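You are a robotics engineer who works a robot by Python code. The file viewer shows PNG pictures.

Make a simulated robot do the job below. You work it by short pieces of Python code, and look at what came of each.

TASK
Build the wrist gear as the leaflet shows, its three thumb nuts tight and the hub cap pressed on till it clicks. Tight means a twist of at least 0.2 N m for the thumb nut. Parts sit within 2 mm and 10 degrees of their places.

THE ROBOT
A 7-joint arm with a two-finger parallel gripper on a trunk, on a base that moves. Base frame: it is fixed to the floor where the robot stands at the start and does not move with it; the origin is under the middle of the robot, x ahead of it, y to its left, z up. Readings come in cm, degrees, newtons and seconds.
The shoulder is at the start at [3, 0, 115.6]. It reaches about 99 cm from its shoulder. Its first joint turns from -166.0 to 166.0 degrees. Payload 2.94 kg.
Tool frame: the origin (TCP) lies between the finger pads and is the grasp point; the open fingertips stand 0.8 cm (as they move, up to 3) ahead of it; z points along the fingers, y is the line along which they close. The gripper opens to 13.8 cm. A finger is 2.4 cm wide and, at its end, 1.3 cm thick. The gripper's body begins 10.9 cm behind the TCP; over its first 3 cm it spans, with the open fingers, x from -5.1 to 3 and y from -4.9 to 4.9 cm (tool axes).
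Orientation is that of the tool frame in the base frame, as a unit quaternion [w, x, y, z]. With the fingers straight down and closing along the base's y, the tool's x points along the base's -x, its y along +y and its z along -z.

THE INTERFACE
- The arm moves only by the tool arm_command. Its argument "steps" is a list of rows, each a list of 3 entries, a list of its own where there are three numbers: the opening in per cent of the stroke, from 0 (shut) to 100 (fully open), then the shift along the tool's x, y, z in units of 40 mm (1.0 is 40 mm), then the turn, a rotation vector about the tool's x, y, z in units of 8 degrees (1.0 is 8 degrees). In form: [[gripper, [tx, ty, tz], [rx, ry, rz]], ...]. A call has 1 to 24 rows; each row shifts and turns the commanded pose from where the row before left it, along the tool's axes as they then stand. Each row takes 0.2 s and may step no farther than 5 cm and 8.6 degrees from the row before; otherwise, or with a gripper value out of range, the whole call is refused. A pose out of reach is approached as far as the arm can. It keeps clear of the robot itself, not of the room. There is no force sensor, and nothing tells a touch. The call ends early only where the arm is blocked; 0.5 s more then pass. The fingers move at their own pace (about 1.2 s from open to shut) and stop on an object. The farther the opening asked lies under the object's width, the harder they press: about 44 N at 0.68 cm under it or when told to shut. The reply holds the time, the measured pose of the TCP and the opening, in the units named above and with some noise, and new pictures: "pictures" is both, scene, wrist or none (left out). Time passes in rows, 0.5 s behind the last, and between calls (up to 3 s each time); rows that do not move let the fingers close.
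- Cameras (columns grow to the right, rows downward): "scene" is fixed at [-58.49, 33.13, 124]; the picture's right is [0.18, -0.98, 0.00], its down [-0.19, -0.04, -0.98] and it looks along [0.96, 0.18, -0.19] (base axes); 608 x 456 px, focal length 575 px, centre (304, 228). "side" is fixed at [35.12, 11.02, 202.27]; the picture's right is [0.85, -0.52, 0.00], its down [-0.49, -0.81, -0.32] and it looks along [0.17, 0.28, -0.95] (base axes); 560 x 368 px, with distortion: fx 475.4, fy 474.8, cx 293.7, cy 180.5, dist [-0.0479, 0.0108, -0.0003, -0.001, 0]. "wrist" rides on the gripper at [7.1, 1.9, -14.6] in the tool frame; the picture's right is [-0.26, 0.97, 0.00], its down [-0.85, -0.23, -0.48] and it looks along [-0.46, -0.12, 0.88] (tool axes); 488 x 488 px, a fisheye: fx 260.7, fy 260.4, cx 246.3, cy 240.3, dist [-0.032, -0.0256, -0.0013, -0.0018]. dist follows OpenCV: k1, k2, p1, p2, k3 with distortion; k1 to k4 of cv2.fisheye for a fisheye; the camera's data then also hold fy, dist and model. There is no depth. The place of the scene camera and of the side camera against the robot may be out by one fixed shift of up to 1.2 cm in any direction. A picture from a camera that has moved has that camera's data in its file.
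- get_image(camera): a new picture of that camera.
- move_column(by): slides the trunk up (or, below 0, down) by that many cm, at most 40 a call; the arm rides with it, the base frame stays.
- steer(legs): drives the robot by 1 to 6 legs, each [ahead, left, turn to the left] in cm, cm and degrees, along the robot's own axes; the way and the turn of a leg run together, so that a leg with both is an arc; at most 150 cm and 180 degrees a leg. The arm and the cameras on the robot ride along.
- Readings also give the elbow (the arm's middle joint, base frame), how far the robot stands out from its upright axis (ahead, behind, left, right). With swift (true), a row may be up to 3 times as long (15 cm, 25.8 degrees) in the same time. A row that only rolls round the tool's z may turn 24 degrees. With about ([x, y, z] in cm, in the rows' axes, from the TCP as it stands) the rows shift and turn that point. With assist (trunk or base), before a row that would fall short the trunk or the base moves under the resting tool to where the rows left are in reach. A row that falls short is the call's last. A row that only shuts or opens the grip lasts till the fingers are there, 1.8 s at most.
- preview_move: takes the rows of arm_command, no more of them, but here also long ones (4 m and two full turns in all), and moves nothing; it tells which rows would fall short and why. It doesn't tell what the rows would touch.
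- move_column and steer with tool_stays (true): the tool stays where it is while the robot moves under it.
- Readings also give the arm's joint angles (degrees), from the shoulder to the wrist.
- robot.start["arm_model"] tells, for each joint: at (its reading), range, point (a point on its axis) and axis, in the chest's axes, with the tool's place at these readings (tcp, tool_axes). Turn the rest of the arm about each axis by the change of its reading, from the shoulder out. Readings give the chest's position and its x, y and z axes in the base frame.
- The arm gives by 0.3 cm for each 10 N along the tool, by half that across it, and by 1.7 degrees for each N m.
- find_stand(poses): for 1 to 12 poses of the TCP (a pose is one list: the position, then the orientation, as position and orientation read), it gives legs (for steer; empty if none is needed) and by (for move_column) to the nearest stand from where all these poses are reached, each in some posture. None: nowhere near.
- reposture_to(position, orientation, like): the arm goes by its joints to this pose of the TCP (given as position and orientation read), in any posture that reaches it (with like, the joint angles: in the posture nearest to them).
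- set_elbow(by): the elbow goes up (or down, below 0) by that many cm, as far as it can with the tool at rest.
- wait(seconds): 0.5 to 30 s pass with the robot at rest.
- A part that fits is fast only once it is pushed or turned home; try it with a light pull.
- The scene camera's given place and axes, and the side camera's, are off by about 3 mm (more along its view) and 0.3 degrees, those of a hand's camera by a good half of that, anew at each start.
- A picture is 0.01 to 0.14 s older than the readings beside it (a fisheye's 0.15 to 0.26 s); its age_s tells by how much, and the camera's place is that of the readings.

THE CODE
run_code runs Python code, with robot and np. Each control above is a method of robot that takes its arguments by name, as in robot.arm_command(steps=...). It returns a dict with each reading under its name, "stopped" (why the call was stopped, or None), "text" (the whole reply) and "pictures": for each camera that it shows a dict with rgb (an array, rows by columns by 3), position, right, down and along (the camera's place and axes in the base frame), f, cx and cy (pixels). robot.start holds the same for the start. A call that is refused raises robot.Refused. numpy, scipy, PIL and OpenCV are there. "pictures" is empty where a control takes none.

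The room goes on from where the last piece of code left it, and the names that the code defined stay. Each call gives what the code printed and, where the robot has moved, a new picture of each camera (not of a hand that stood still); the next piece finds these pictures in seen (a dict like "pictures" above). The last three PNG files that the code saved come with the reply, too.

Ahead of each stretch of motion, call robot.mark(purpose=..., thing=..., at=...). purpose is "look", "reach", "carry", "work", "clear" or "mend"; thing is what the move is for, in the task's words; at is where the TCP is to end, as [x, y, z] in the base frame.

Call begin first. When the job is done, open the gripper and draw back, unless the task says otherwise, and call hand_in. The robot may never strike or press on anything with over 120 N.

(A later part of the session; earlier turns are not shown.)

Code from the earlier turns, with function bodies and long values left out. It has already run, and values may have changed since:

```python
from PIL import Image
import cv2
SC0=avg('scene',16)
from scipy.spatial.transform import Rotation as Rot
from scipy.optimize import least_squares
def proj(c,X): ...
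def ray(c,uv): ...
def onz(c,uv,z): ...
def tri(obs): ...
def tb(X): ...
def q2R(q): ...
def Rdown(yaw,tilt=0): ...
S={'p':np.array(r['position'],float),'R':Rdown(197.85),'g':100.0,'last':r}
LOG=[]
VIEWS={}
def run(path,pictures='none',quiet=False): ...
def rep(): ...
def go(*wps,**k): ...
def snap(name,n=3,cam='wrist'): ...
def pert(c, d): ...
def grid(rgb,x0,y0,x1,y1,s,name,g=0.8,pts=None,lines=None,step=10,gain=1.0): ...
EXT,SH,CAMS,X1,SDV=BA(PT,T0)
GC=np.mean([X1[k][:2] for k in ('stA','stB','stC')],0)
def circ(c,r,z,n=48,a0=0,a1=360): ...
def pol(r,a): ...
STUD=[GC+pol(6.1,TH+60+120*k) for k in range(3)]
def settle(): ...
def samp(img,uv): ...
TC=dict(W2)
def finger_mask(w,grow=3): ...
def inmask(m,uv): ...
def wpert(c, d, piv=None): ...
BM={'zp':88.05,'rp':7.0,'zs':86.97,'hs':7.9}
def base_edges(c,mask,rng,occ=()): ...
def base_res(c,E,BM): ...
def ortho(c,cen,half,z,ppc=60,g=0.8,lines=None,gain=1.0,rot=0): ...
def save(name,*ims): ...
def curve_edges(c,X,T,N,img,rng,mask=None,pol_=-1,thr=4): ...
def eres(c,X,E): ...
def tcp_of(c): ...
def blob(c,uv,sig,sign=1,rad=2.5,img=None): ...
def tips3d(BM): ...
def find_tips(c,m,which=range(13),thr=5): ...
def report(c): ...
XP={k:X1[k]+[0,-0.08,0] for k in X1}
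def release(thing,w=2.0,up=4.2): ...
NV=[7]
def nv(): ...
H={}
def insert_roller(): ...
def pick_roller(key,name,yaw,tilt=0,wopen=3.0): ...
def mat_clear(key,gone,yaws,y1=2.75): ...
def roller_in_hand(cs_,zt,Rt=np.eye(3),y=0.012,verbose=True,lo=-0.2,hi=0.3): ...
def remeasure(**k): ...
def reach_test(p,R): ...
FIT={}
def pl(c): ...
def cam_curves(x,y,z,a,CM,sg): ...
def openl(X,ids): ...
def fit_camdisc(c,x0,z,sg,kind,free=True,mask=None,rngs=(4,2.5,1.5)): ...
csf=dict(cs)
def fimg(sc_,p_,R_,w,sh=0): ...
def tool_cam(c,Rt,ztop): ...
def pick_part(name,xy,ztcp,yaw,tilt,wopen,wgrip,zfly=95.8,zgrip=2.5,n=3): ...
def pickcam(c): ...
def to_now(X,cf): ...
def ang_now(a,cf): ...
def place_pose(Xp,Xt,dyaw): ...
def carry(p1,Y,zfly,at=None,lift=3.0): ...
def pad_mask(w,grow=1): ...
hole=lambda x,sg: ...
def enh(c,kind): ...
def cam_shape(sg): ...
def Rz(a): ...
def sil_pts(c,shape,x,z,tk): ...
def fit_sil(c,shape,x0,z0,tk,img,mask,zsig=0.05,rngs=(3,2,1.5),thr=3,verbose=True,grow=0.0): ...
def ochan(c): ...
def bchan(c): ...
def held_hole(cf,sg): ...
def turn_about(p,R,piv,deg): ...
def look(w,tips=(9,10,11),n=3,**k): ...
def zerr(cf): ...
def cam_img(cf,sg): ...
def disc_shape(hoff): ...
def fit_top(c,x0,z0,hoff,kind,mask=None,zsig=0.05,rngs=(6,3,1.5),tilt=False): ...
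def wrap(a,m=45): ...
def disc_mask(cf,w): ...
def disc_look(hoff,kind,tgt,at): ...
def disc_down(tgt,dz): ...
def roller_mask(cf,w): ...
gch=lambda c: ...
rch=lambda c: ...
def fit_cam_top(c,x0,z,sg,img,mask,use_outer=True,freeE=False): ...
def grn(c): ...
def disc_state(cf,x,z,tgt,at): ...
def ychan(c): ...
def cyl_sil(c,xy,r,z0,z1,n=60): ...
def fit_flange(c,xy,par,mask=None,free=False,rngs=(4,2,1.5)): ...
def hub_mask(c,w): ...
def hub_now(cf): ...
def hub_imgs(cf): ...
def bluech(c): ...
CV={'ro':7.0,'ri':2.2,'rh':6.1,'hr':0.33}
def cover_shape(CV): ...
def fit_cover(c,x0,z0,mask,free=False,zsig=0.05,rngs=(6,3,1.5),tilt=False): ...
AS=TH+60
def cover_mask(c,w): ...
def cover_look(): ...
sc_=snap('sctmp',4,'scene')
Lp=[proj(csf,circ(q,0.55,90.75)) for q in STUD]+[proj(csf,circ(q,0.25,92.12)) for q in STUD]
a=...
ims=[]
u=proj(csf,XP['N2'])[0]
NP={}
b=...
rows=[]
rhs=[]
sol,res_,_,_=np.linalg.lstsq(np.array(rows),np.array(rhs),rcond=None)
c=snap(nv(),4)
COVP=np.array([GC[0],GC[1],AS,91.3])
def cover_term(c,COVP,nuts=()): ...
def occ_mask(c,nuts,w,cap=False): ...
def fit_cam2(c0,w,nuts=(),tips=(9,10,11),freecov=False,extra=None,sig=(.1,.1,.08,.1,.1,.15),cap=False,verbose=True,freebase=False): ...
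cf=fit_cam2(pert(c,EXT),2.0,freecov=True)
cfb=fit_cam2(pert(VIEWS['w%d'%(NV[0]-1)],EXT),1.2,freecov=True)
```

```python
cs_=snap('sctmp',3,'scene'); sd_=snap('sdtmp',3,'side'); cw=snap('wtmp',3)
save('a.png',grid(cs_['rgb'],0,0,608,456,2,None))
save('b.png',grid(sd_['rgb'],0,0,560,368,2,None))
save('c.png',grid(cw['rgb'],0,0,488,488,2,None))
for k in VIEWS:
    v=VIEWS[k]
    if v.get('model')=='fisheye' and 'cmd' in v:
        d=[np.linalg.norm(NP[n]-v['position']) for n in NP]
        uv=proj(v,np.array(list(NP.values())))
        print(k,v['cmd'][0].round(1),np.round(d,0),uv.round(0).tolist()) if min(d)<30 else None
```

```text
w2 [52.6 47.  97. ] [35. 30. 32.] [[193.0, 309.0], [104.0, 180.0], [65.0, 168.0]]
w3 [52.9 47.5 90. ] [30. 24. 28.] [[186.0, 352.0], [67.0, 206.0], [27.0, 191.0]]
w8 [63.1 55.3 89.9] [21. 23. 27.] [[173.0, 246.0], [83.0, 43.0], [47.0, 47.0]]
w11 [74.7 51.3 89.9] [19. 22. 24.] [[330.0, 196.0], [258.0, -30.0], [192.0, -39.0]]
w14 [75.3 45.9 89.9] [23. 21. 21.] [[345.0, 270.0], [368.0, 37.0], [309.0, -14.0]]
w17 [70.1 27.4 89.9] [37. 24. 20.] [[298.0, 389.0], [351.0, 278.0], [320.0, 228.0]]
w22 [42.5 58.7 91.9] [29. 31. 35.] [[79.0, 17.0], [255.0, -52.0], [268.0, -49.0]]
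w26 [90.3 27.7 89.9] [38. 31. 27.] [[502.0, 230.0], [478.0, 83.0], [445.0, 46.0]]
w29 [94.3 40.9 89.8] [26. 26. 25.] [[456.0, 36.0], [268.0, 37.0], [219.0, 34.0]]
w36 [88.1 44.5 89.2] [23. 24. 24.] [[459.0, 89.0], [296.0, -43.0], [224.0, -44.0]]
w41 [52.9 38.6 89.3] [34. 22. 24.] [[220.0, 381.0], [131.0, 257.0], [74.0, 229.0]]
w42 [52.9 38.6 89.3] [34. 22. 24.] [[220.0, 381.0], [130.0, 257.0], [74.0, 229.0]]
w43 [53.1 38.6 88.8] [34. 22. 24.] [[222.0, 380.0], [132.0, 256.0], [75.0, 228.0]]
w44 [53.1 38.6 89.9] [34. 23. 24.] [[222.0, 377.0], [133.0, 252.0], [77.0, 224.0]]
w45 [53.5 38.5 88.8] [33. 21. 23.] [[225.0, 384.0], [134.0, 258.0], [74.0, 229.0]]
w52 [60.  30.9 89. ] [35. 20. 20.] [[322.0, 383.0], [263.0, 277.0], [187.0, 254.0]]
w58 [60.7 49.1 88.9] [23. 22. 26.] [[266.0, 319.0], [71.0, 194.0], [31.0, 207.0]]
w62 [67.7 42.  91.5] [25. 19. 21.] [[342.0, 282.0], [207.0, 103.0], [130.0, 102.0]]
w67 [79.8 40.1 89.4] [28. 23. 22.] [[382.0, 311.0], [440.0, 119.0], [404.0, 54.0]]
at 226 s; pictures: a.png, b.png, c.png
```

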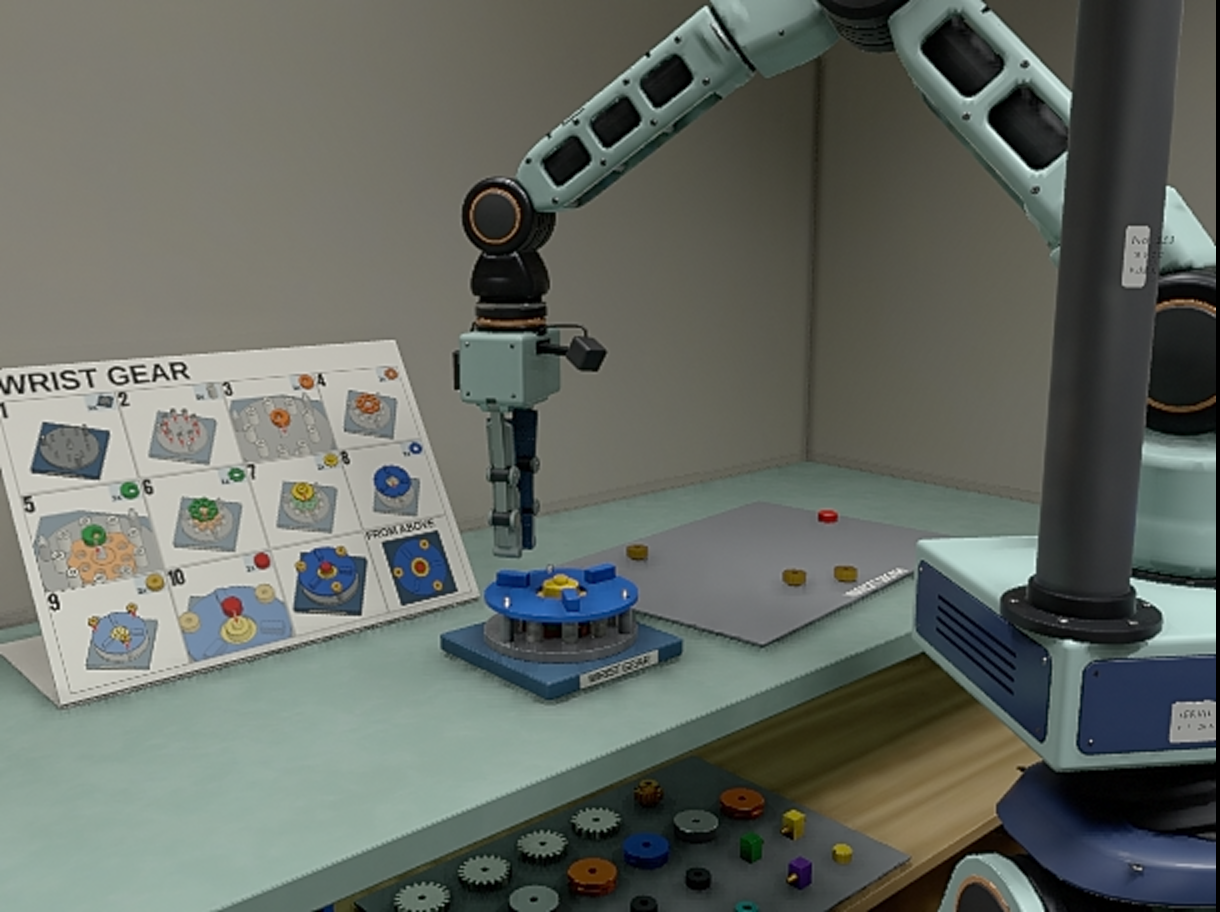

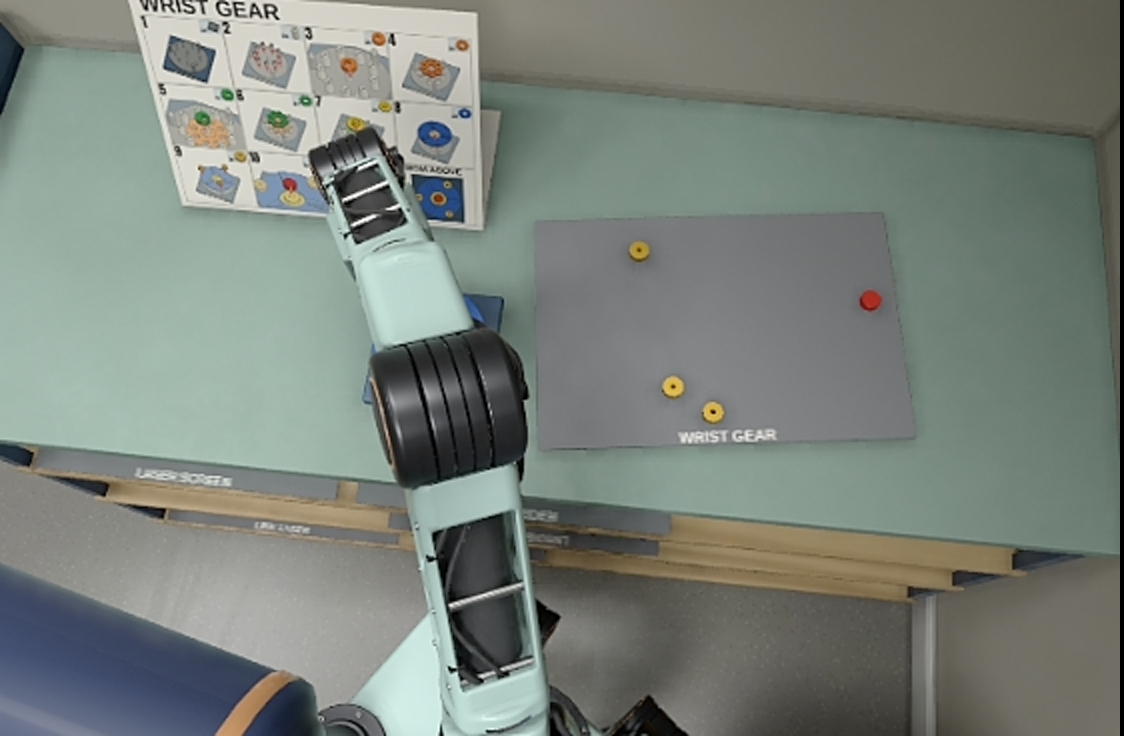

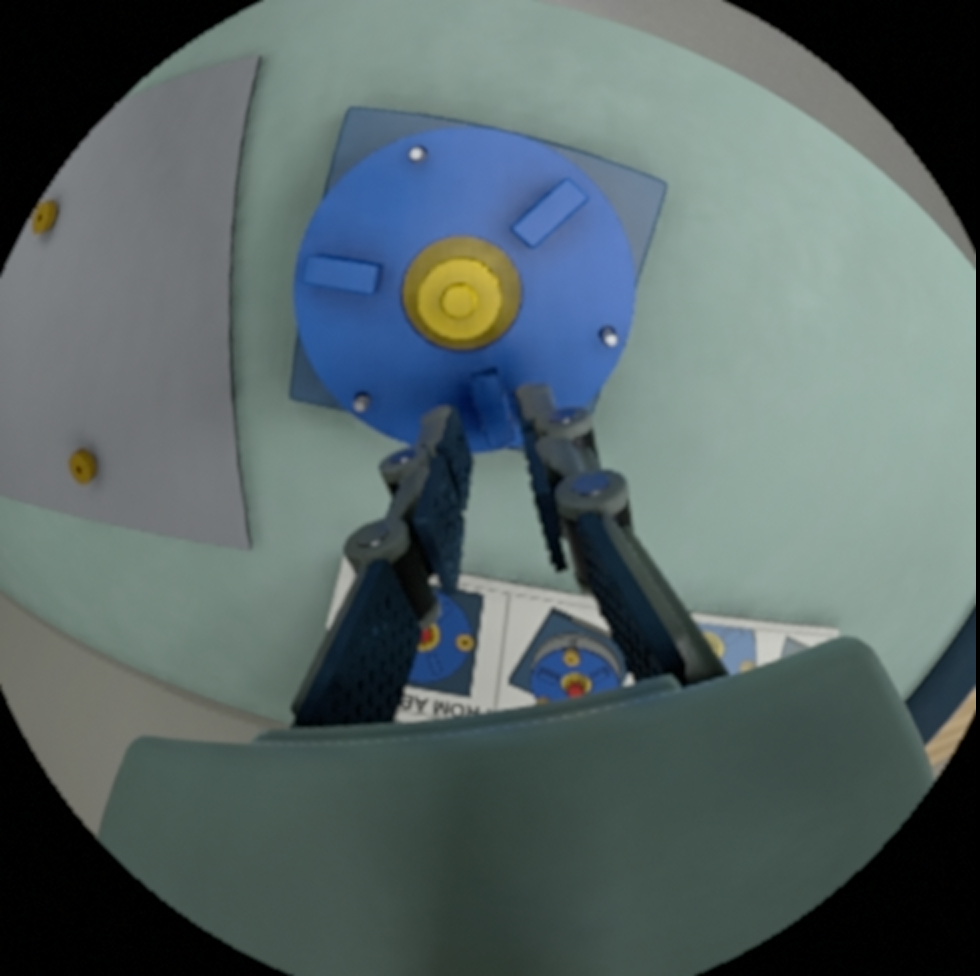

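```python
NXY={'N1':np.array([68.96,53.47]),'N2':np.array([62.47,35.23]),'N3':np.array([64.90,29.75])}
print(reach_test(np.r_[NXY['N1'],89.2],Rdown(335,0)))
c=pick_part('thumb nut',NXY['N1']+[0.08,0.05],89.2,335,0,3.8,2.15,zfly=97.3,zgrip=0)
rep()
ca=pert(c,EXT)
uv=proj(ca,np.r_[NXY['N1'],87.3])[0]
L=[proj(ca,circ(NXY['N1'],1.3,87.3)),proj(ca,circ(NXY['N1'],0.27,87.3))]
save('a.png',grid(c['rgb'],uv[0]-50,uv[1]-50,uv[0]+50,uv[1]+50,7,None,g=0.6),grid(c['rgb'],uv[0]-50,uv[1]-50,uv[0]+50,uv[1]+50,7,None,g=0.6,lines=L))
```

```text
every row is in reach
t 230.8 cmd [69.04 53.52 89.2 ] err [ 0.2  -0.02  0.09] rot [-0.29  0.3   0.04] w 2.49 J [-13.1, 60.5, 29.1, 65.3, -28.8, 61.3, -93.8] chest [22.23, 7.12, 115.56]
 cam tcp [69.22 53.35 89.3 ] z used 89.26
t 230.8 cmd [69.04 53.52 89.2 ] err [ 0.2  -0.02  0.09] rot [-0.29  0.3   0.04] w 2.49 J [-13.1, 60.5, 29.1, 65.3, -28.8, 61.3, -93.8] chest [22.23, 7.12, 115.56]
at 231 s; pictures: scene, wrist, side, a.png
```

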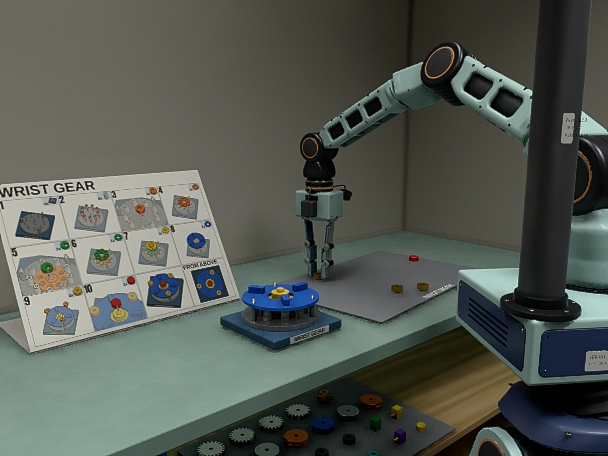

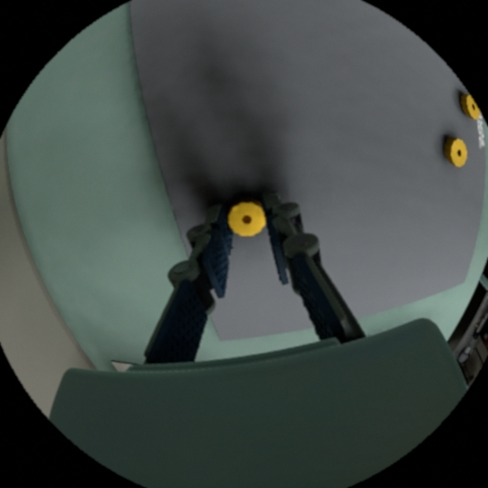

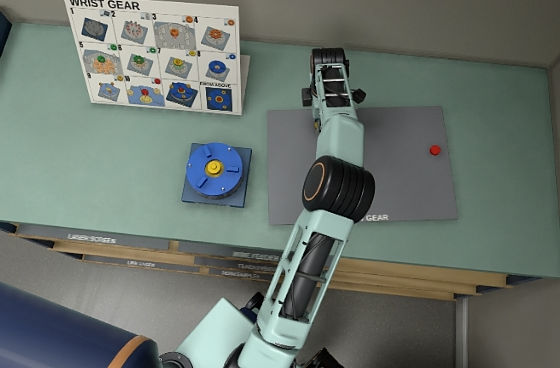

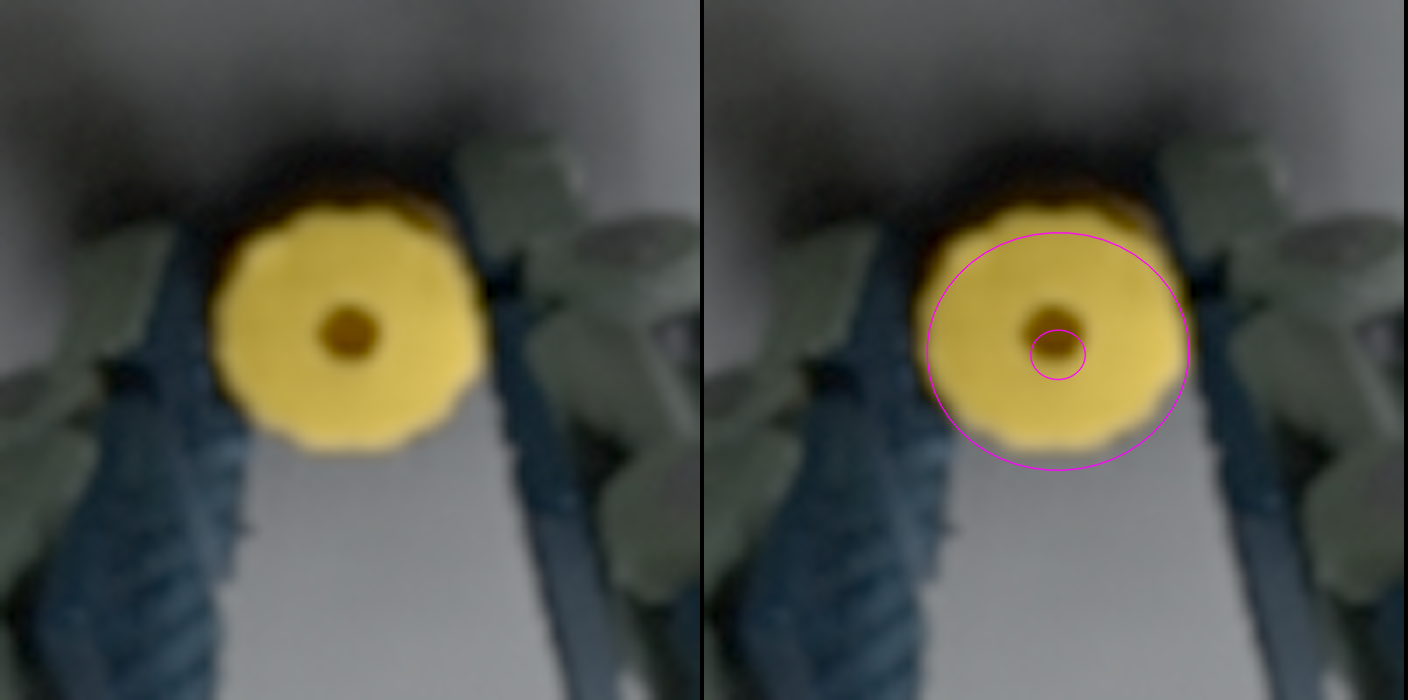

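```python
def toolcam(c):
    d=dict(c); d.update({k:TC[k] for k in ('position','right','down','along')}); return d
def nut_top(c,zt,guess=(0.1,0.0),verbose=True):
    """hole centre, outline centre and knurl phase of the held nut in the tool frame, top face at tool z=zt"""
    t=toolcam(c); img=c['rgb'][...,1].astype(np.float32)
    uv=proj(t,np.r_[guess,zt])[0]; q,v=blob(c,uv,2.6,sign=-1,rad=5,img=img)
    h=onz(t,q,zt)[0]
    a=np.radians(np.arange(0,360,3.0)); o=np.c_[np.cos(a),np.sin(a),0*a]
    rr=np.arange(0.9,1.8,0.01); P=h+rr[None,:,None]*o[:,None,:]
    V=samp(img if False else ychan(c),proj(t,P.reshape(-1,3)).reshape(len(a),len(rr),2))
    inner=V[:,:12].mean(1); e=np.array([rr[np.argmax(V[i]<inner[i]*0.55)] for i in range(len(a))])
    A=np.c_[np.ones_like(a),np.cos(a),np.sin(a),np.cos(2*a),np.sin(2*a),np.cos(10*a),np.sin(10*a)]
    s=np.linalg.lstsq(A,e,rcond=None)[0]; ph=np.degrees(np.arctan2(s[6],s[5]))/10
    if verbose: print(' hole',h.round(3),'outline off',s[1:3].round(3),'r',s[0].round(3),'ell',s[3:5].round(3),'knurl amp',np.hypot(*s[5:7]).round(3),'phase',ph.round(1))
    return h,ph,e
print({k:np.round(TC[k],3) for k in ('position','along')})
zt=H['p'][2]-87.3; print(zt)
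h,ph,e=nut_top(c,zt)
t=toolcam(c)
im=ortho(t,h[:2],2.2,zt,ppc=130,g=0.6,lines=[circ(h,1.3,zt),circ(h,0.27,zt)])
save('a.png',im)
print(np.abs(np.fft.rfft(e))[:16].round(2)/60)
```

```text
{'position': array([  6.996,   1.879, -14.463]), 'along': array([-0.46 , -0.125,  0.879])}
1.9636449465584889
 hole [-0.068  0.029  1.964] outline off [ 0.035 -0.01 ] r 1.279 ell [-0.001 -0.   ] knurl amp 0.006 phase 2.0
[2.55766667 0.03616667 0.0015     0.00183333 0.007      0.01333333
 0.00416667 0.00783333 0.00383333 0.00166667 0.00583333 0.0015
 0.014      0.00266667 0.00383333 0.0025    ]
at 231 s; pictures: a.png
```

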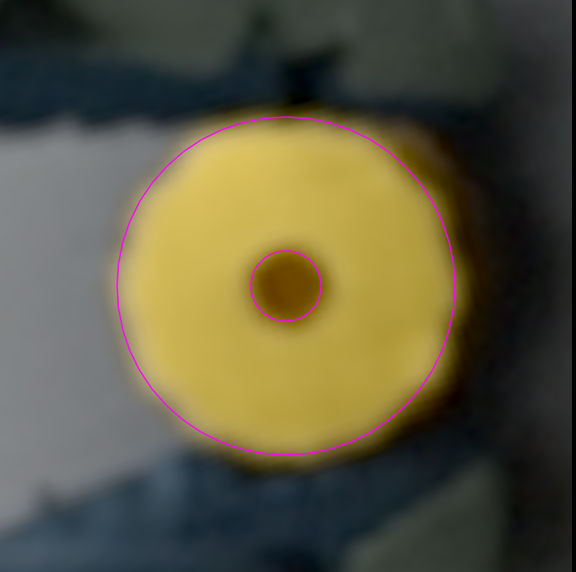

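```python
AX=np.array([0.11,0.0,0.0])
H['h']=np.array([-0.06,0.025,zt]); H['zt']=zt; H['k']=0
H['dzb']=H['p'][2]-85.92   # TCP above the nut's underside
def nut_pose(k,yaw,zb,corr=(0,0)):
    Y=Rdown(yaw,0); o=(H['h']-AX)*[1,1,0]
    return np.r_[STUD[k][:2]-(Y@o)[:2]+np.asarray(corr),zb+H['dzb']],Y
H['corr']=np.array([0.04,0.07]); H['yawp']=415
p1,Y=nut_pose(0,415,92.55,H['corr'])
print(p1,reach_test(p1,Y))
carry(p1,Y,96.8,at=np.r_[p1[:2],91.35+H['dzb']])
def nut_mask(c,grow=0.25):
    m=np.zeros((488,488),np.uint8)
    P=np.r_[circ(H['h'],1.3+grow,H['zt']-0.1),circ(H['h'],1.3+grow,H['zt']+1.45)]
    cv2.fillConvexPoly(m,cv2.convexHull(proj(TC,P).astype(np.int32)),1); return m>0
def look_nut(k,done=(),n=3,show=True):
    c=snap(nv(),n); w=S['last']['gripper_width']
    cf=fit_cam2(pert(c,EXT),w,nuts=tuple(done)+(k,),extra=nut_mask(c)); p_,R_=report(cf)
    h,ph,e=nut_top(c,H['zt'],H['h'][:2])
    Xb=p_+R_@np.r_[h[:2]+[0.008,-0.004],H['dzb']]; err=Xb[:2]-STUD[k][:2]
    print(' nut underside',Xb.round(3),'off stud',err.round(3))
    if show:
        L=[proj(cf,circ(COVP[:2],7.0,91.37,96))]+[proj(cf,circ(STUD[j],0.27,92.1)) for j in range(3)]+[proj(cf,circ(GC,0.62,92.5))]
        save('a.png',grid(c['rgb'],90,60,400,370,3,None,g=0.7,lines=L))
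    return cf,Xb,err
cf,Xb,err=look_nut(0)
```

```text
[44.8347987  58.20494735 95.89364495] every row is in reach
t 235.0 cmd [44.83 58.2  95.89] err [-0.16  0.13  0.08] rot [-0.05  0.1   0.03] w 2.49 J [-18.4, 47.3, 48.8, 91.3, -39.5, 60.1, -138.6] chest [22.23, 7.12, 115.56]
 fit d [-0.21 -0.15 -0.03 -0.12 -0.   -0.13] cov [ 0. -0. -0.] 34 0.17 sq 15 0.15 tips 1 0.15
 true tcp [44.617 58.084 95.98 ] -cmd [-0.218 -0.121  0.087] rot [-0.29  0.18 -0.05]
 hole [-0.06   0.011  1.964] outline off [0.065 0.007] r 1.259 ell [-0.008  0.008] knurl amp 0.009 phase 1.1
 nut underside [44.582 58.02  92.637] off stud [-0.136  0.039]
at 235 s; pictures: scene, wrist, side, a.png
```

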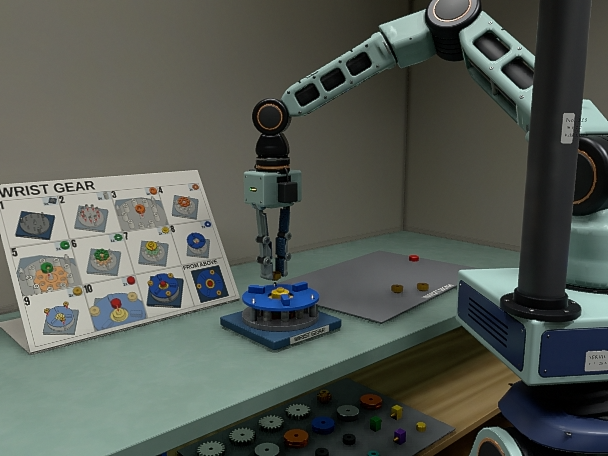

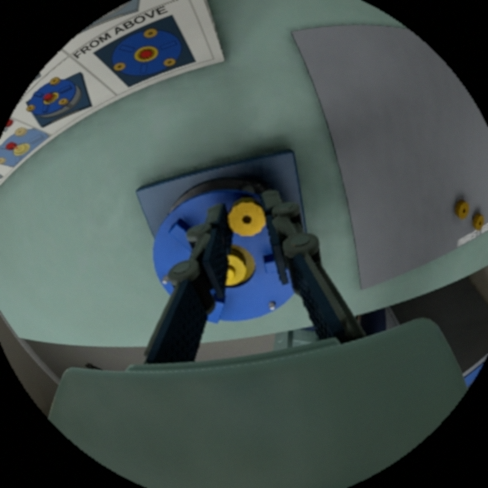

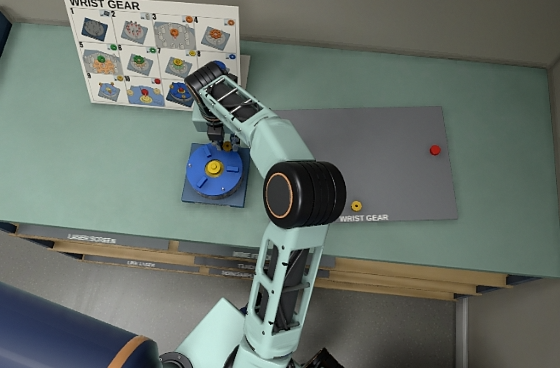

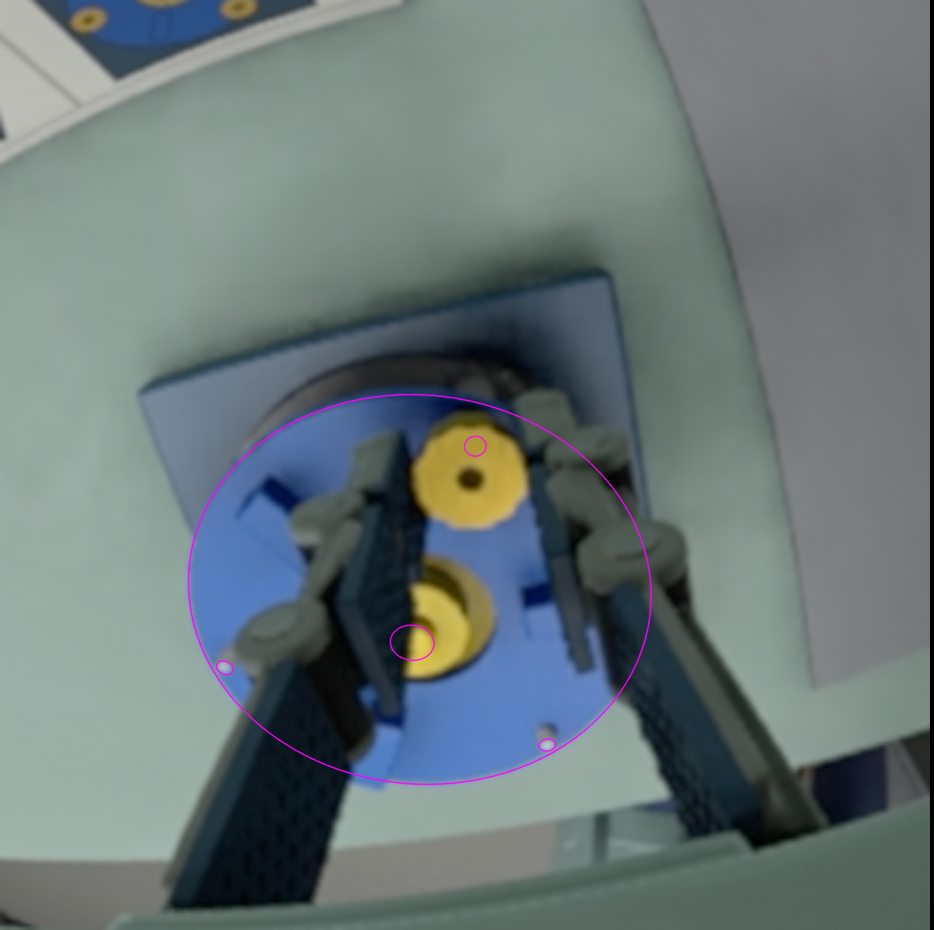

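```python
print(BM)
c=VIEWS['w%d'%NV[0]]
m=occ_mask(cf,(0,),2.49)|nut_mask(c)
E=base_edges(cf,m,2,())
save('a.png',grid(c['rgb'],120,130,330,340,5,None,g=0.7,pts=np.r_[cf['Ec'],E[1][1]]))
```

```text
{'zp': np.float64(88.05979973575103), 'rp': np.float64(6.974076744672461), 'zs': np.float64(86.84329233994214), 'hs': np.float64(7.992961181071003), 'rpin': np.float64(4.474350750357947), 'zpin': np.float64(90.53624724246812), 'rst': np.float64(6.068233663125835), 'zst': np.float64(92.15977071392896), 'zsh': np.float64(91.29710832256427), 'gx': np.float64(39.11796191694742), 'gy': np.float64(55.643486671606084), 'th': np.float64(-37.3399364157642)}
at 235 s; pictures: a.png
```

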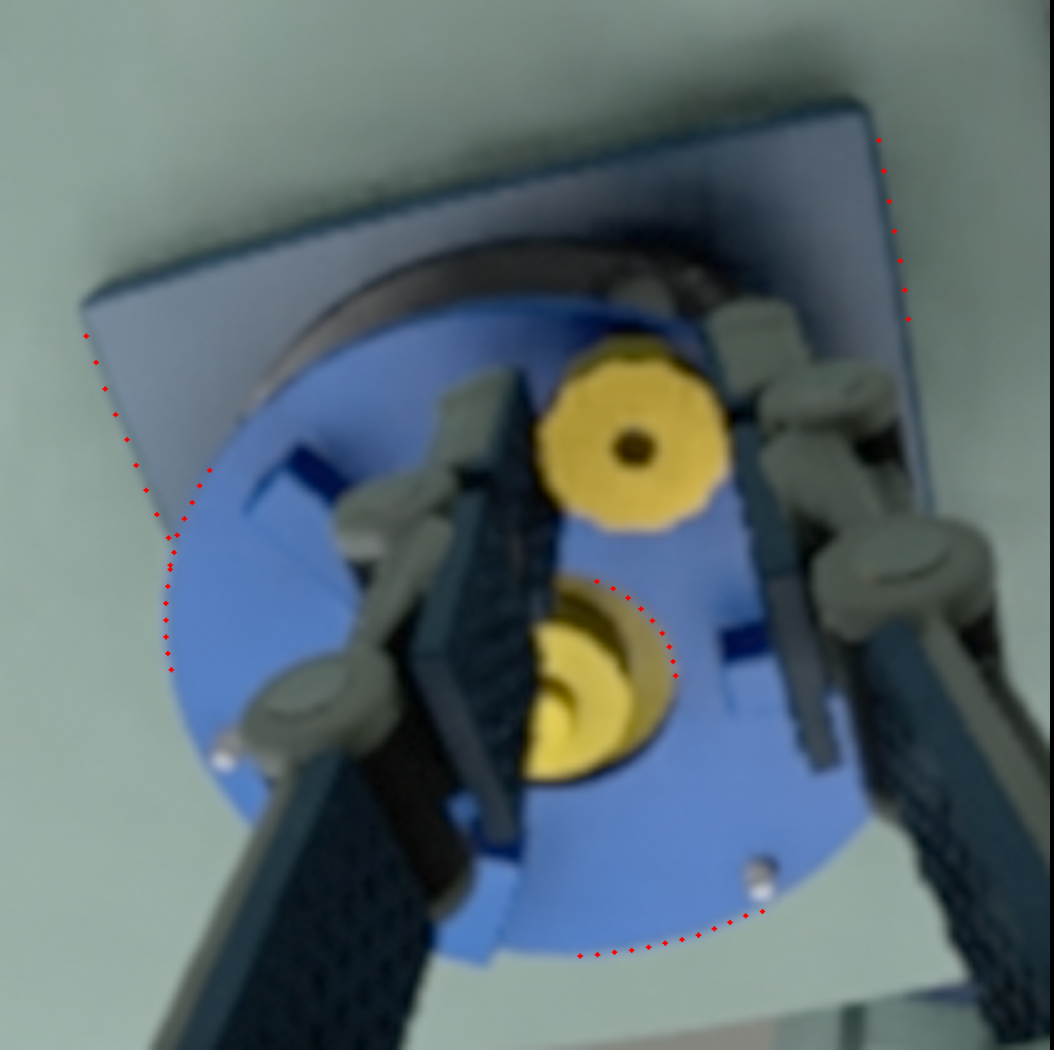

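```python
H['corr']=H['corr']-0.85*err
p1,Y=nut_pose(0,415,91.8,H['corr'])
go((np.r_[p1[:2],S['p'][2]-0.15],Y,S['g'],0.3),(p1,Y,S['g'],0.3),quiet=True); settle(); rep()
cf,Xb,err=look_nut(0)
```

```text
t 237.0 cmd [44.95 58.17 95.14] err [-0.06  0.08  0.04] rot [-0.16  0.3   0.03] w 2.49 J [-18.4, 48.2, 48.3, 91.2, -39.8, 59.6, -138.7] chest [22.21, 7.11, 115.56]
 fit d [-0.28 -0.11 -0.01 -0.11  0.05 -0.04] cov [ 0. -0. -0.] 35 0.25 sq 15 0.11 tips 1 0.1
 true tcp [44.793 58.062 95.193] -cmd [-0.158 -0.11   0.05 ] rot [-0.34  0.41 -0.08]
 hole [-0.051  0.02   1.964] outline off [ 0.058 -0.006] r 1.261 ell [-0.007  0.   ] knurl amp 0.008 phase 1.3
 nut underside [44.757 57.998 91.85 ] off stud [0.04  0.016]
at 237 s; pictures: scene, wrist, side, a.png
```

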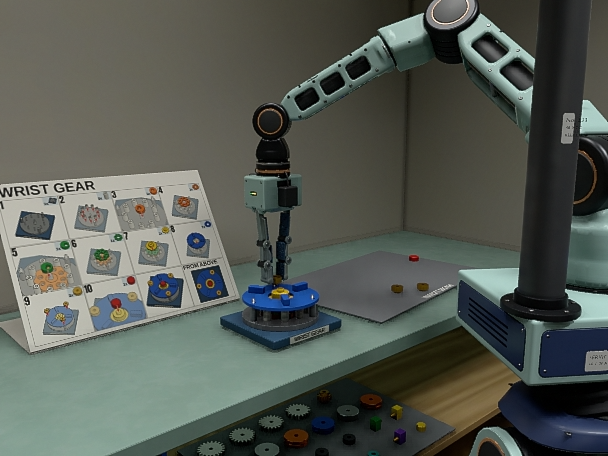

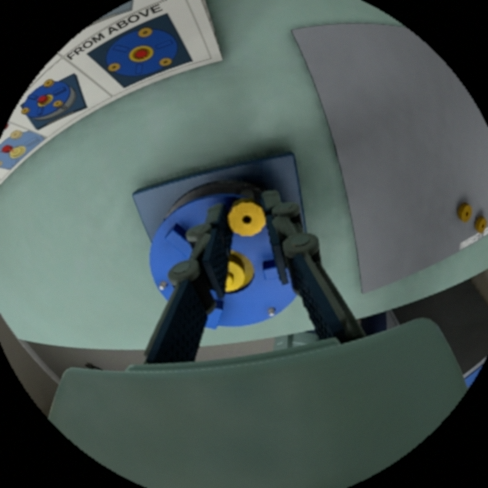

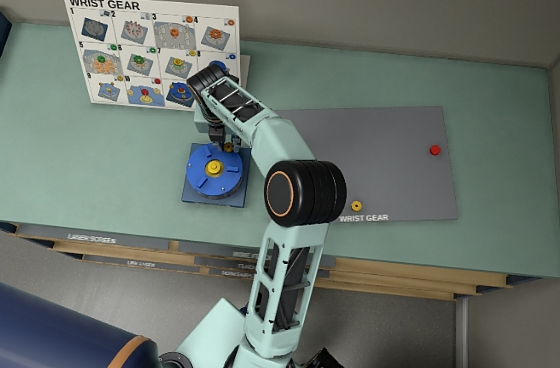

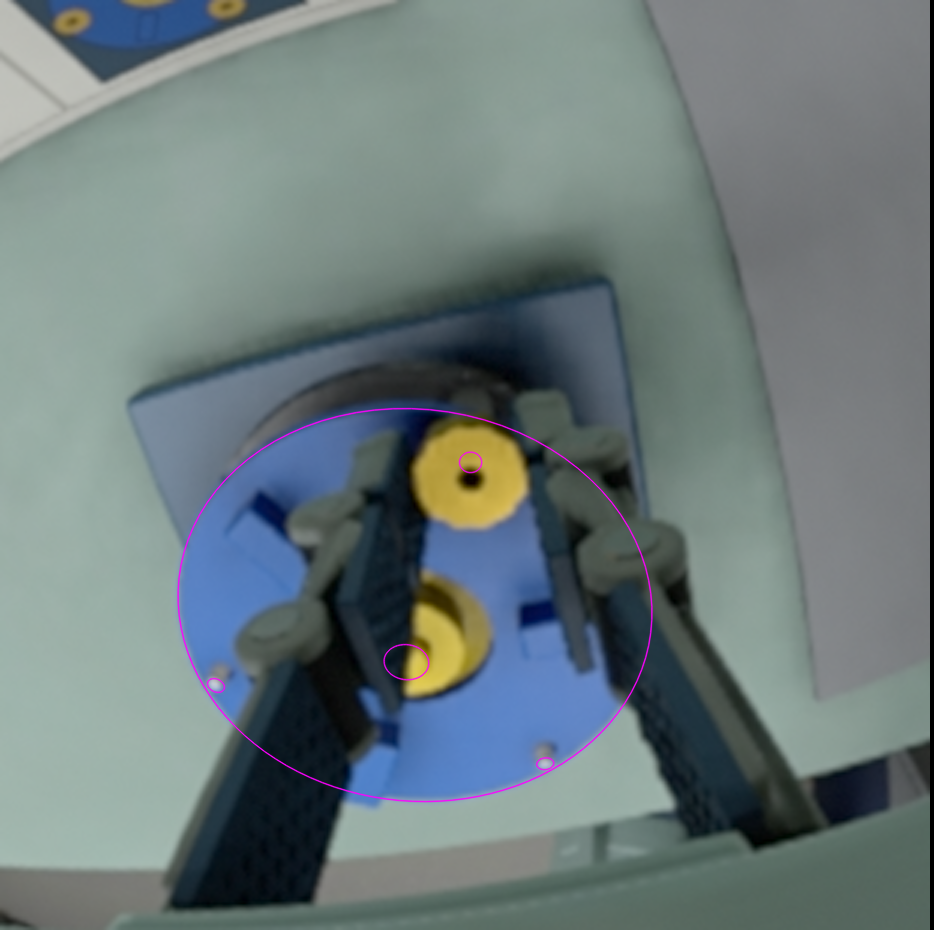

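```python
p1,Y=nut_pose(0,415,91.35,H['corr'])
go((p1,Y,S['g'],0.25),quiet=True); settle(); rep()
cf,Xb,err=look_nut(0)
```

```text
t 238.5 cmd [44.95 58.17 94.69] err [-0.06  0.08  0.49] rot [-0.16  0.3   0.03] w 2.49 J [-18.5, 48.3, 48.3, 91.1, -39.9, 59.6, -138.8] chest [22.39, 7.08, 115.6]
 fit d [-0.27 -0.11 -0.01 -0.11  0.04 -0.04] cov [ 0. -0. -0.] 35 0.23 sq 15 0.11 tips 1 0.1
 true tcp [44.792 58.061 95.192] -cmd [-0.159 -0.111  0.498] rot [-0.31  0.39 -0.07]
 hole [-0.052  0.024  1.964] outline off [ 0.055 -0.006] r 1.261 ell [-0.008  0.001] knurl amp 0.007 phase 0.8
 nut underside [44.76  57.996 91.848] off stud [0.042 0.015]
at 239 s; pictures: scene, wrist, side, a.png
```

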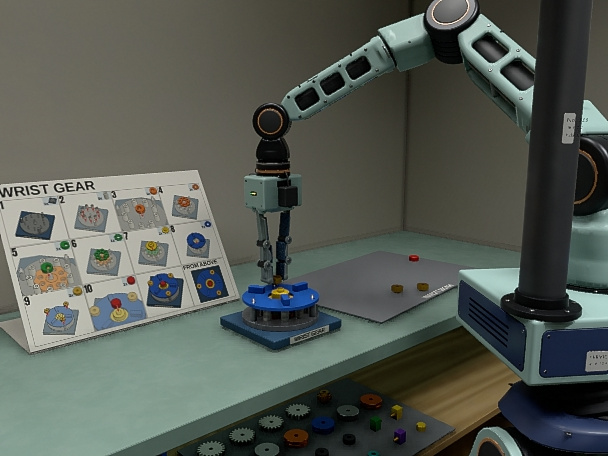

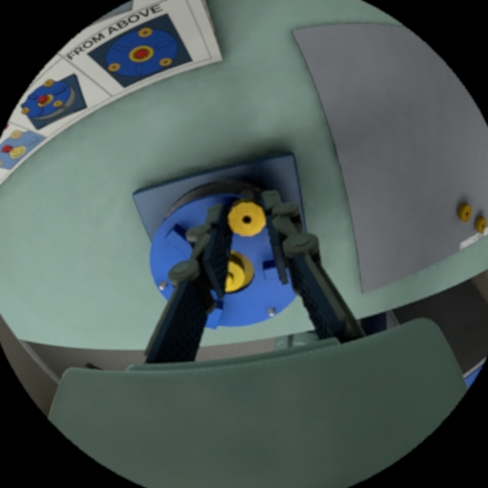

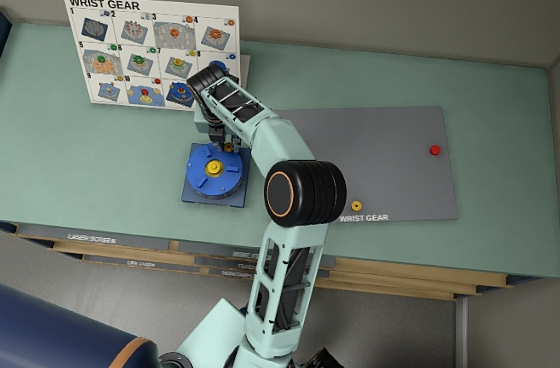

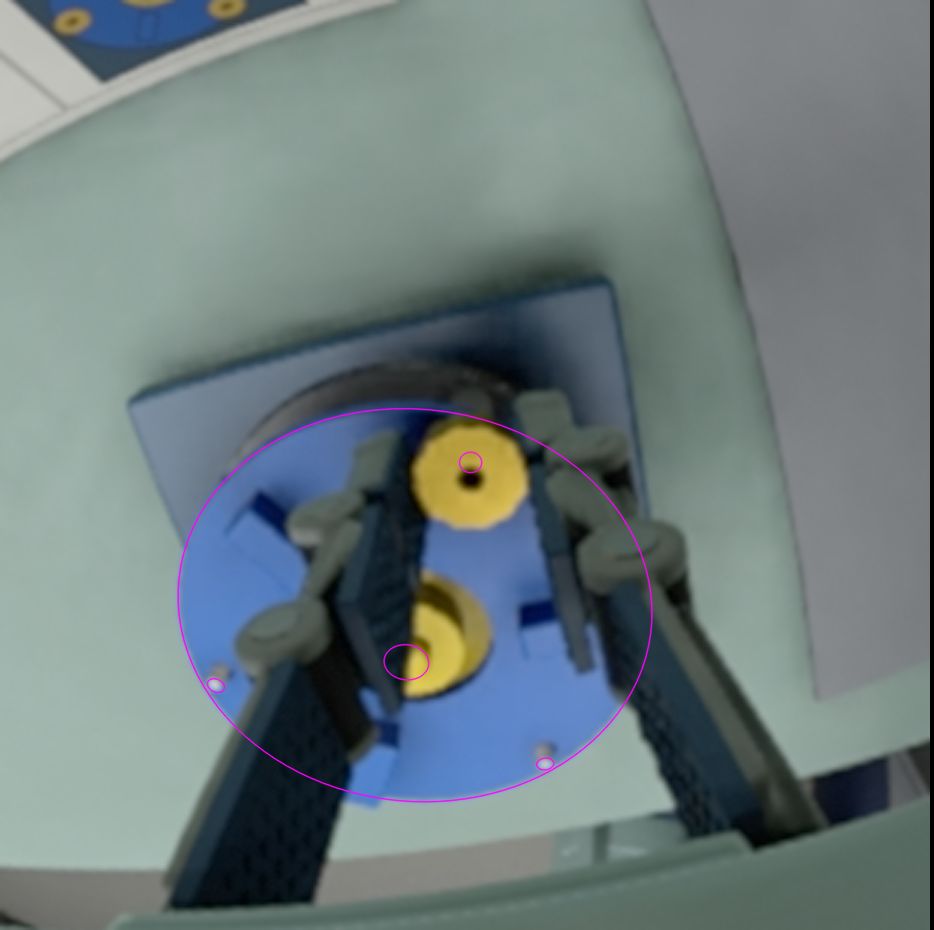

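```python
def roll(deg,g=None,per=16.0,ease=True):
    """turn clockwise (deg>0) about the nut's axis"""
    g=S['g'] if g is None else g; o=(H['h']-AX)*[1,1,0]
    n=int(np.ceil(abs(deg)/per)); w=np.ones(n)
    if ease and n>3: w=np.r_[0.5,np.ones(n-1),0.5]
    d=deg*w/w.sum()
    for i in range(0,len(d),24):
        r=robot.arm_command(steps=[[float(g),[0.0,0.0,0.0],[0.0,0.0,float(a/8)]] for a in d[i:i+24]],about=[float(v) for v in o],pictures='none')
        R1=S['R']@Rot.from_euler('z',d[i:i+24].sum(),degrees=True).as_matrix()
        S['p']=S['p']+S['R']@o-R1@o; S['R']=R1; S['g']=g; S['last']=r; LOG.append((S['p'].copy(),R1.copy(),r))
        H['yawp']-=d[i:i+24].sum()
        if r['stopped']: print('STOPPED',r['text']); raise RuntimeError('stopped')
robot.mark(purpose='work',thing='thumb nut',at=[float(v) for v in np.r_[STUD[0][:2],91.35+H['dzb']]])
try:
    roll(150); rep()
    cf,Xb,err=look_nut(0)
except robot.Refused as e: print('refused',e)
```

```text
t 241.2 cmd [44.88 57.85 94.69] err [0.11 0.18 0.37] rot [0.35 0.47 0.38] w 2.49 J [-39.6, 38.4, 15.1, 92.4, -11.4, 50.6, -8.7] chest [22.37, 7.11, 115.6]
 fit d [ 0.54 -0.09 -0.02 -0.07 -0.24  4.29] cov [ 0.001 -0.001  0.   ] 104 0.18 sq 43 0.21 tips 2 0.09
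 true tcp [44.758 57.912 95.119] -cmd [-0.125  0.065  0.425] rot [0.2  0.16 4.68]
 hole [-0.096  0.015  1.964] outline off [ 0.059 -0.005] r 1.215 ell [0.019 0.022] knurl amp 0.004 phase 1.8
 nut underside [44.737 58.012 91.775] off stud [0.02  0.031]
at 241 s; pictures: scene, wrist, side, a.png
```

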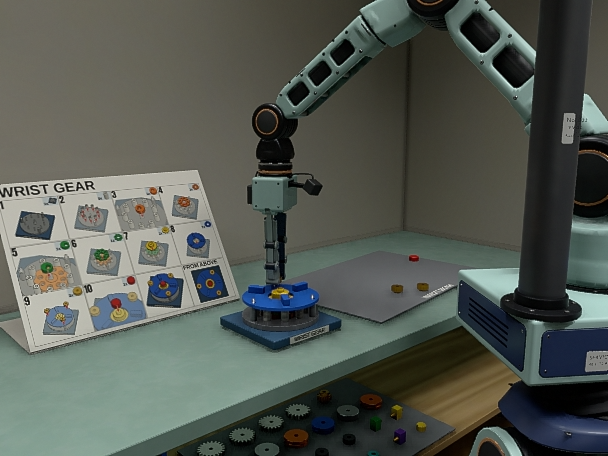

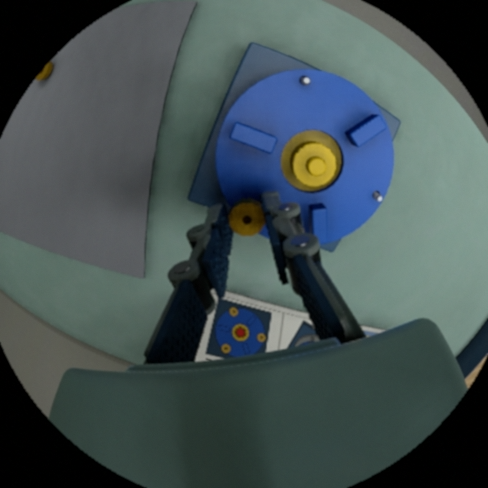

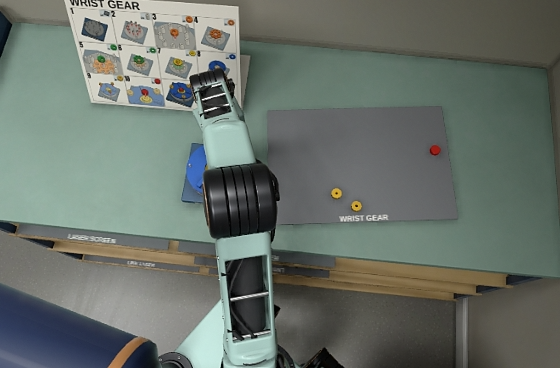

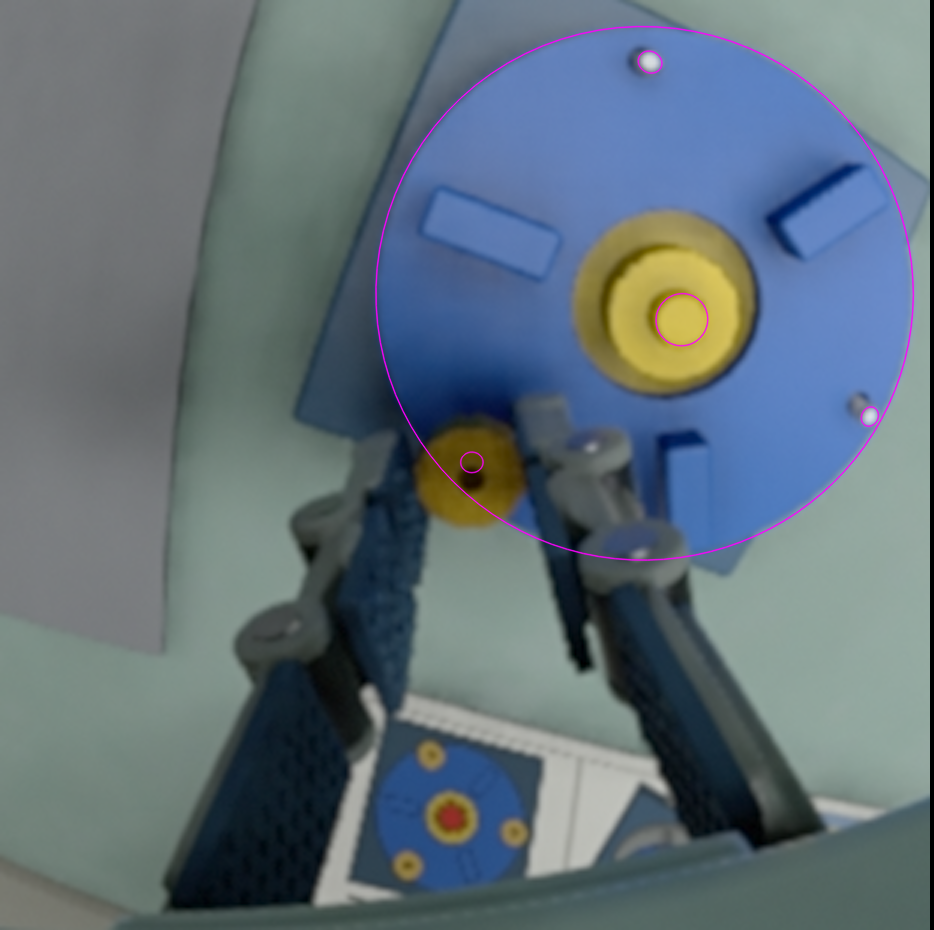

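```python
c2_=snap('sctmp2',3,'scene'); c1_=VIEWS['sctmp']
A=grid(c1_['rgb'],205,260,355,360,5,None); B=grid(c2_['rgb'],205,260,355,360,5,None)
D=np.clip(128+3*(B.astype(int)-A),0,255).astype(np.uint8)
save('a.png',B,D)
def base_shift(c2_,c1_=VIEWS['sctmp']):
    out=[]
    for (x0,y0,x1,y1) in [(215,308,245,335),(258,332,292,354),(320,310,347,336)]:
        a=c1_['rgb'][y0:y1,x0:x1].mean(2).astype(np.float32); b=c2_['rgb'][y0:y1,x0:x1].mean(2).astype(np.float32)
        M=np.eye(2,3,dtype=np.float32); cv2.findTransformECC(a,b,M,cv2.MOTION_TRANSLATION,(3,50,1e-5),None,1); out.append(M[:,2].round(2).tolist())
    print(' base corners moved px',out)
base_shift(c2_)
print([ (l[2]['time_s'],np.round(np.degrees(Rot.from_matrix(q2R(l[2]['orientation'])@l[1].T).as_rotvec())[2],2)) for l in LOG[-40:]])
```

```text
base corners moved px [[-0.009999999776482582, -0.05000000074505806], [-0.05999999865889549, 0.009999999776482582], [0.019999999552965164, 0.029999999329447746]]
[(188.9, np.float64(-0.2)), (191.8, np.float64(0.36)), (192.3, np.float64(0.36)), (193.2, np.float64(0.05)), (193.7, np.float64(0.05)), (194.1, np.float64(0.05)), (195.7, np.float64(0.05)), (196.2, np.float64(0.05)), (199.4, np.float64(-0.2)), (200.6, np.float64(-0.2)), (203.7, np.float64(-0.24)), (204.2, np.float64(-0.24)), (205.9, np.float64(-0.24)), (206.4, np.float64(-0.24)), (207.2, np.float64(-0.19)), (207.7, np.float64(-0.19)), (208.3, np.float64(-0.09)), (208.8, np.float64(-0.09)), (209.2, np.float64(-0.09)), (210.9, np.float64(-0.24)), (214.6, np.float64(-0.17)), (216.0, np.float64(-0.17)), (220.0, np.float64(0.08)), (220.5, np.float64(0.08)), (221.5, np.float64(0.08)), (222.0, np.float64(0.08)), (223.0, np.float64(0.08)), (223.5, np.float64(0.08)), (223.9, np.float64(0.08)), (225.5, np.float64(0.08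)), (226.0, np.float64(0.08)), (229.8, np.float64(-0.07)), (230.8, np.float64(0.04)), (234.5, np.float64(0.13)), (235.0, np.float64(0.03)), (236.5, np.float64(0.03)), (237.0, np.float64(0.03)), (237.9, np.float64(0.03)), (238.5, np.float64(0.03)), (241.2, np.float64(0.38))]
at 241 s; pictures: a.png
```

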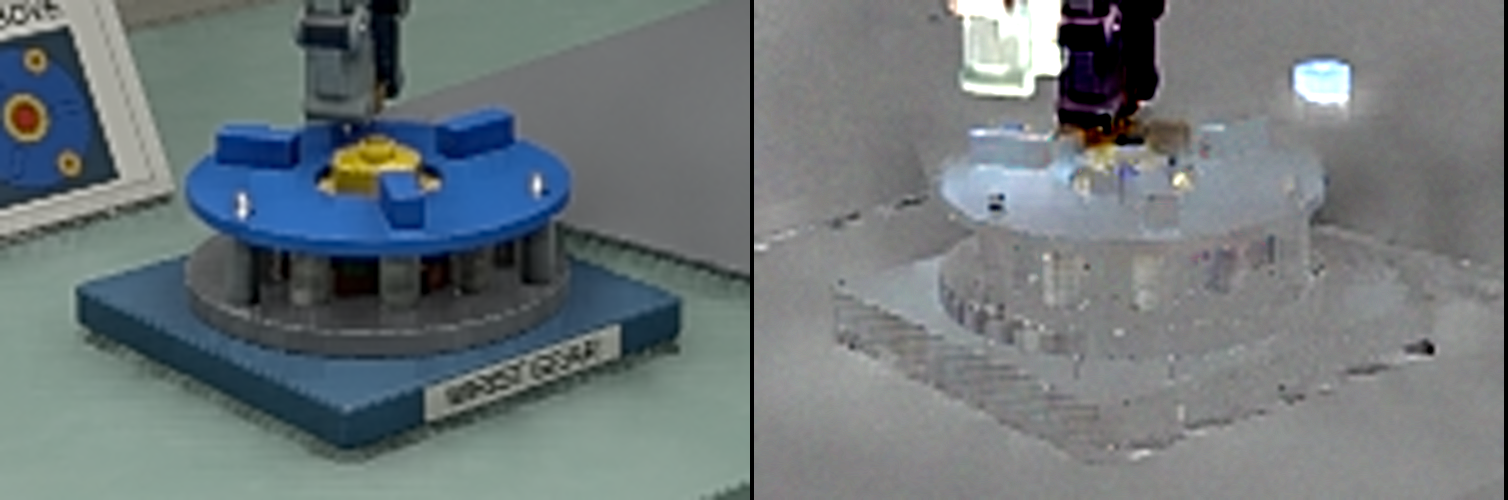

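```python
def prev_roll(deg):
    o=(H['h']-AX)*[1,1,0]; n=int(np.ceil(abs(deg)/16))
    return robot.preview_move(steps=[[S['g'],[0.,0.,0.],[0.,0.,deg/n/8]]]*n)['text']
for d in (170,185,200): print(d,prev_roll(d))
roll(175); rep(); settle(); rep()
cf,Xb,err=look_nut(0)
```

```text
170 every row is in reach
185 every row is in reach
200 every row is in reach
t 243.9 cmd [44.85 58.19 94.69] err [0.   0.02 0.26] rot [0.08 0.24 0.32] w 2.49 J [-68.6, 40.6, -25.7, 91.7, 21.2, 52.6, 142.8] chest [22.4, 7.14, 115.6]
t 244.4 cmd [44.85 58.19 94.69] err [0.01 0.02 0.26] rot [0.08 0.24 0.24] w 2.49 J [-68.6, 40.6, -25.7, 91.7, 21.3, 52.6, 142.8] chest [22.4, 7.14, 115.6]
 fit d [-0.29 -0.2   0.03 -0.05  0.03 -0.04] cov [ 0.001 -0.001 -0.   ] 46 0.19 sq 12 0.14 tips 1 0.1
 true tcp [44.758 58.053 95.032] -cmd [-0.091 -0.135  0.339] rot [0.14 0.32 0.27]
 hole [-0.095  0.023  1.964] outline off [ 0.061 -0.006] r 1.232 ell [0.025 0.013] knurl amp 0.007 phase -2.8
 nut underside [44.758 57.975 91.688] off stud [ 0.04  -0.006]
at 244 s; pictures: scene, wrist, side, a.png
```

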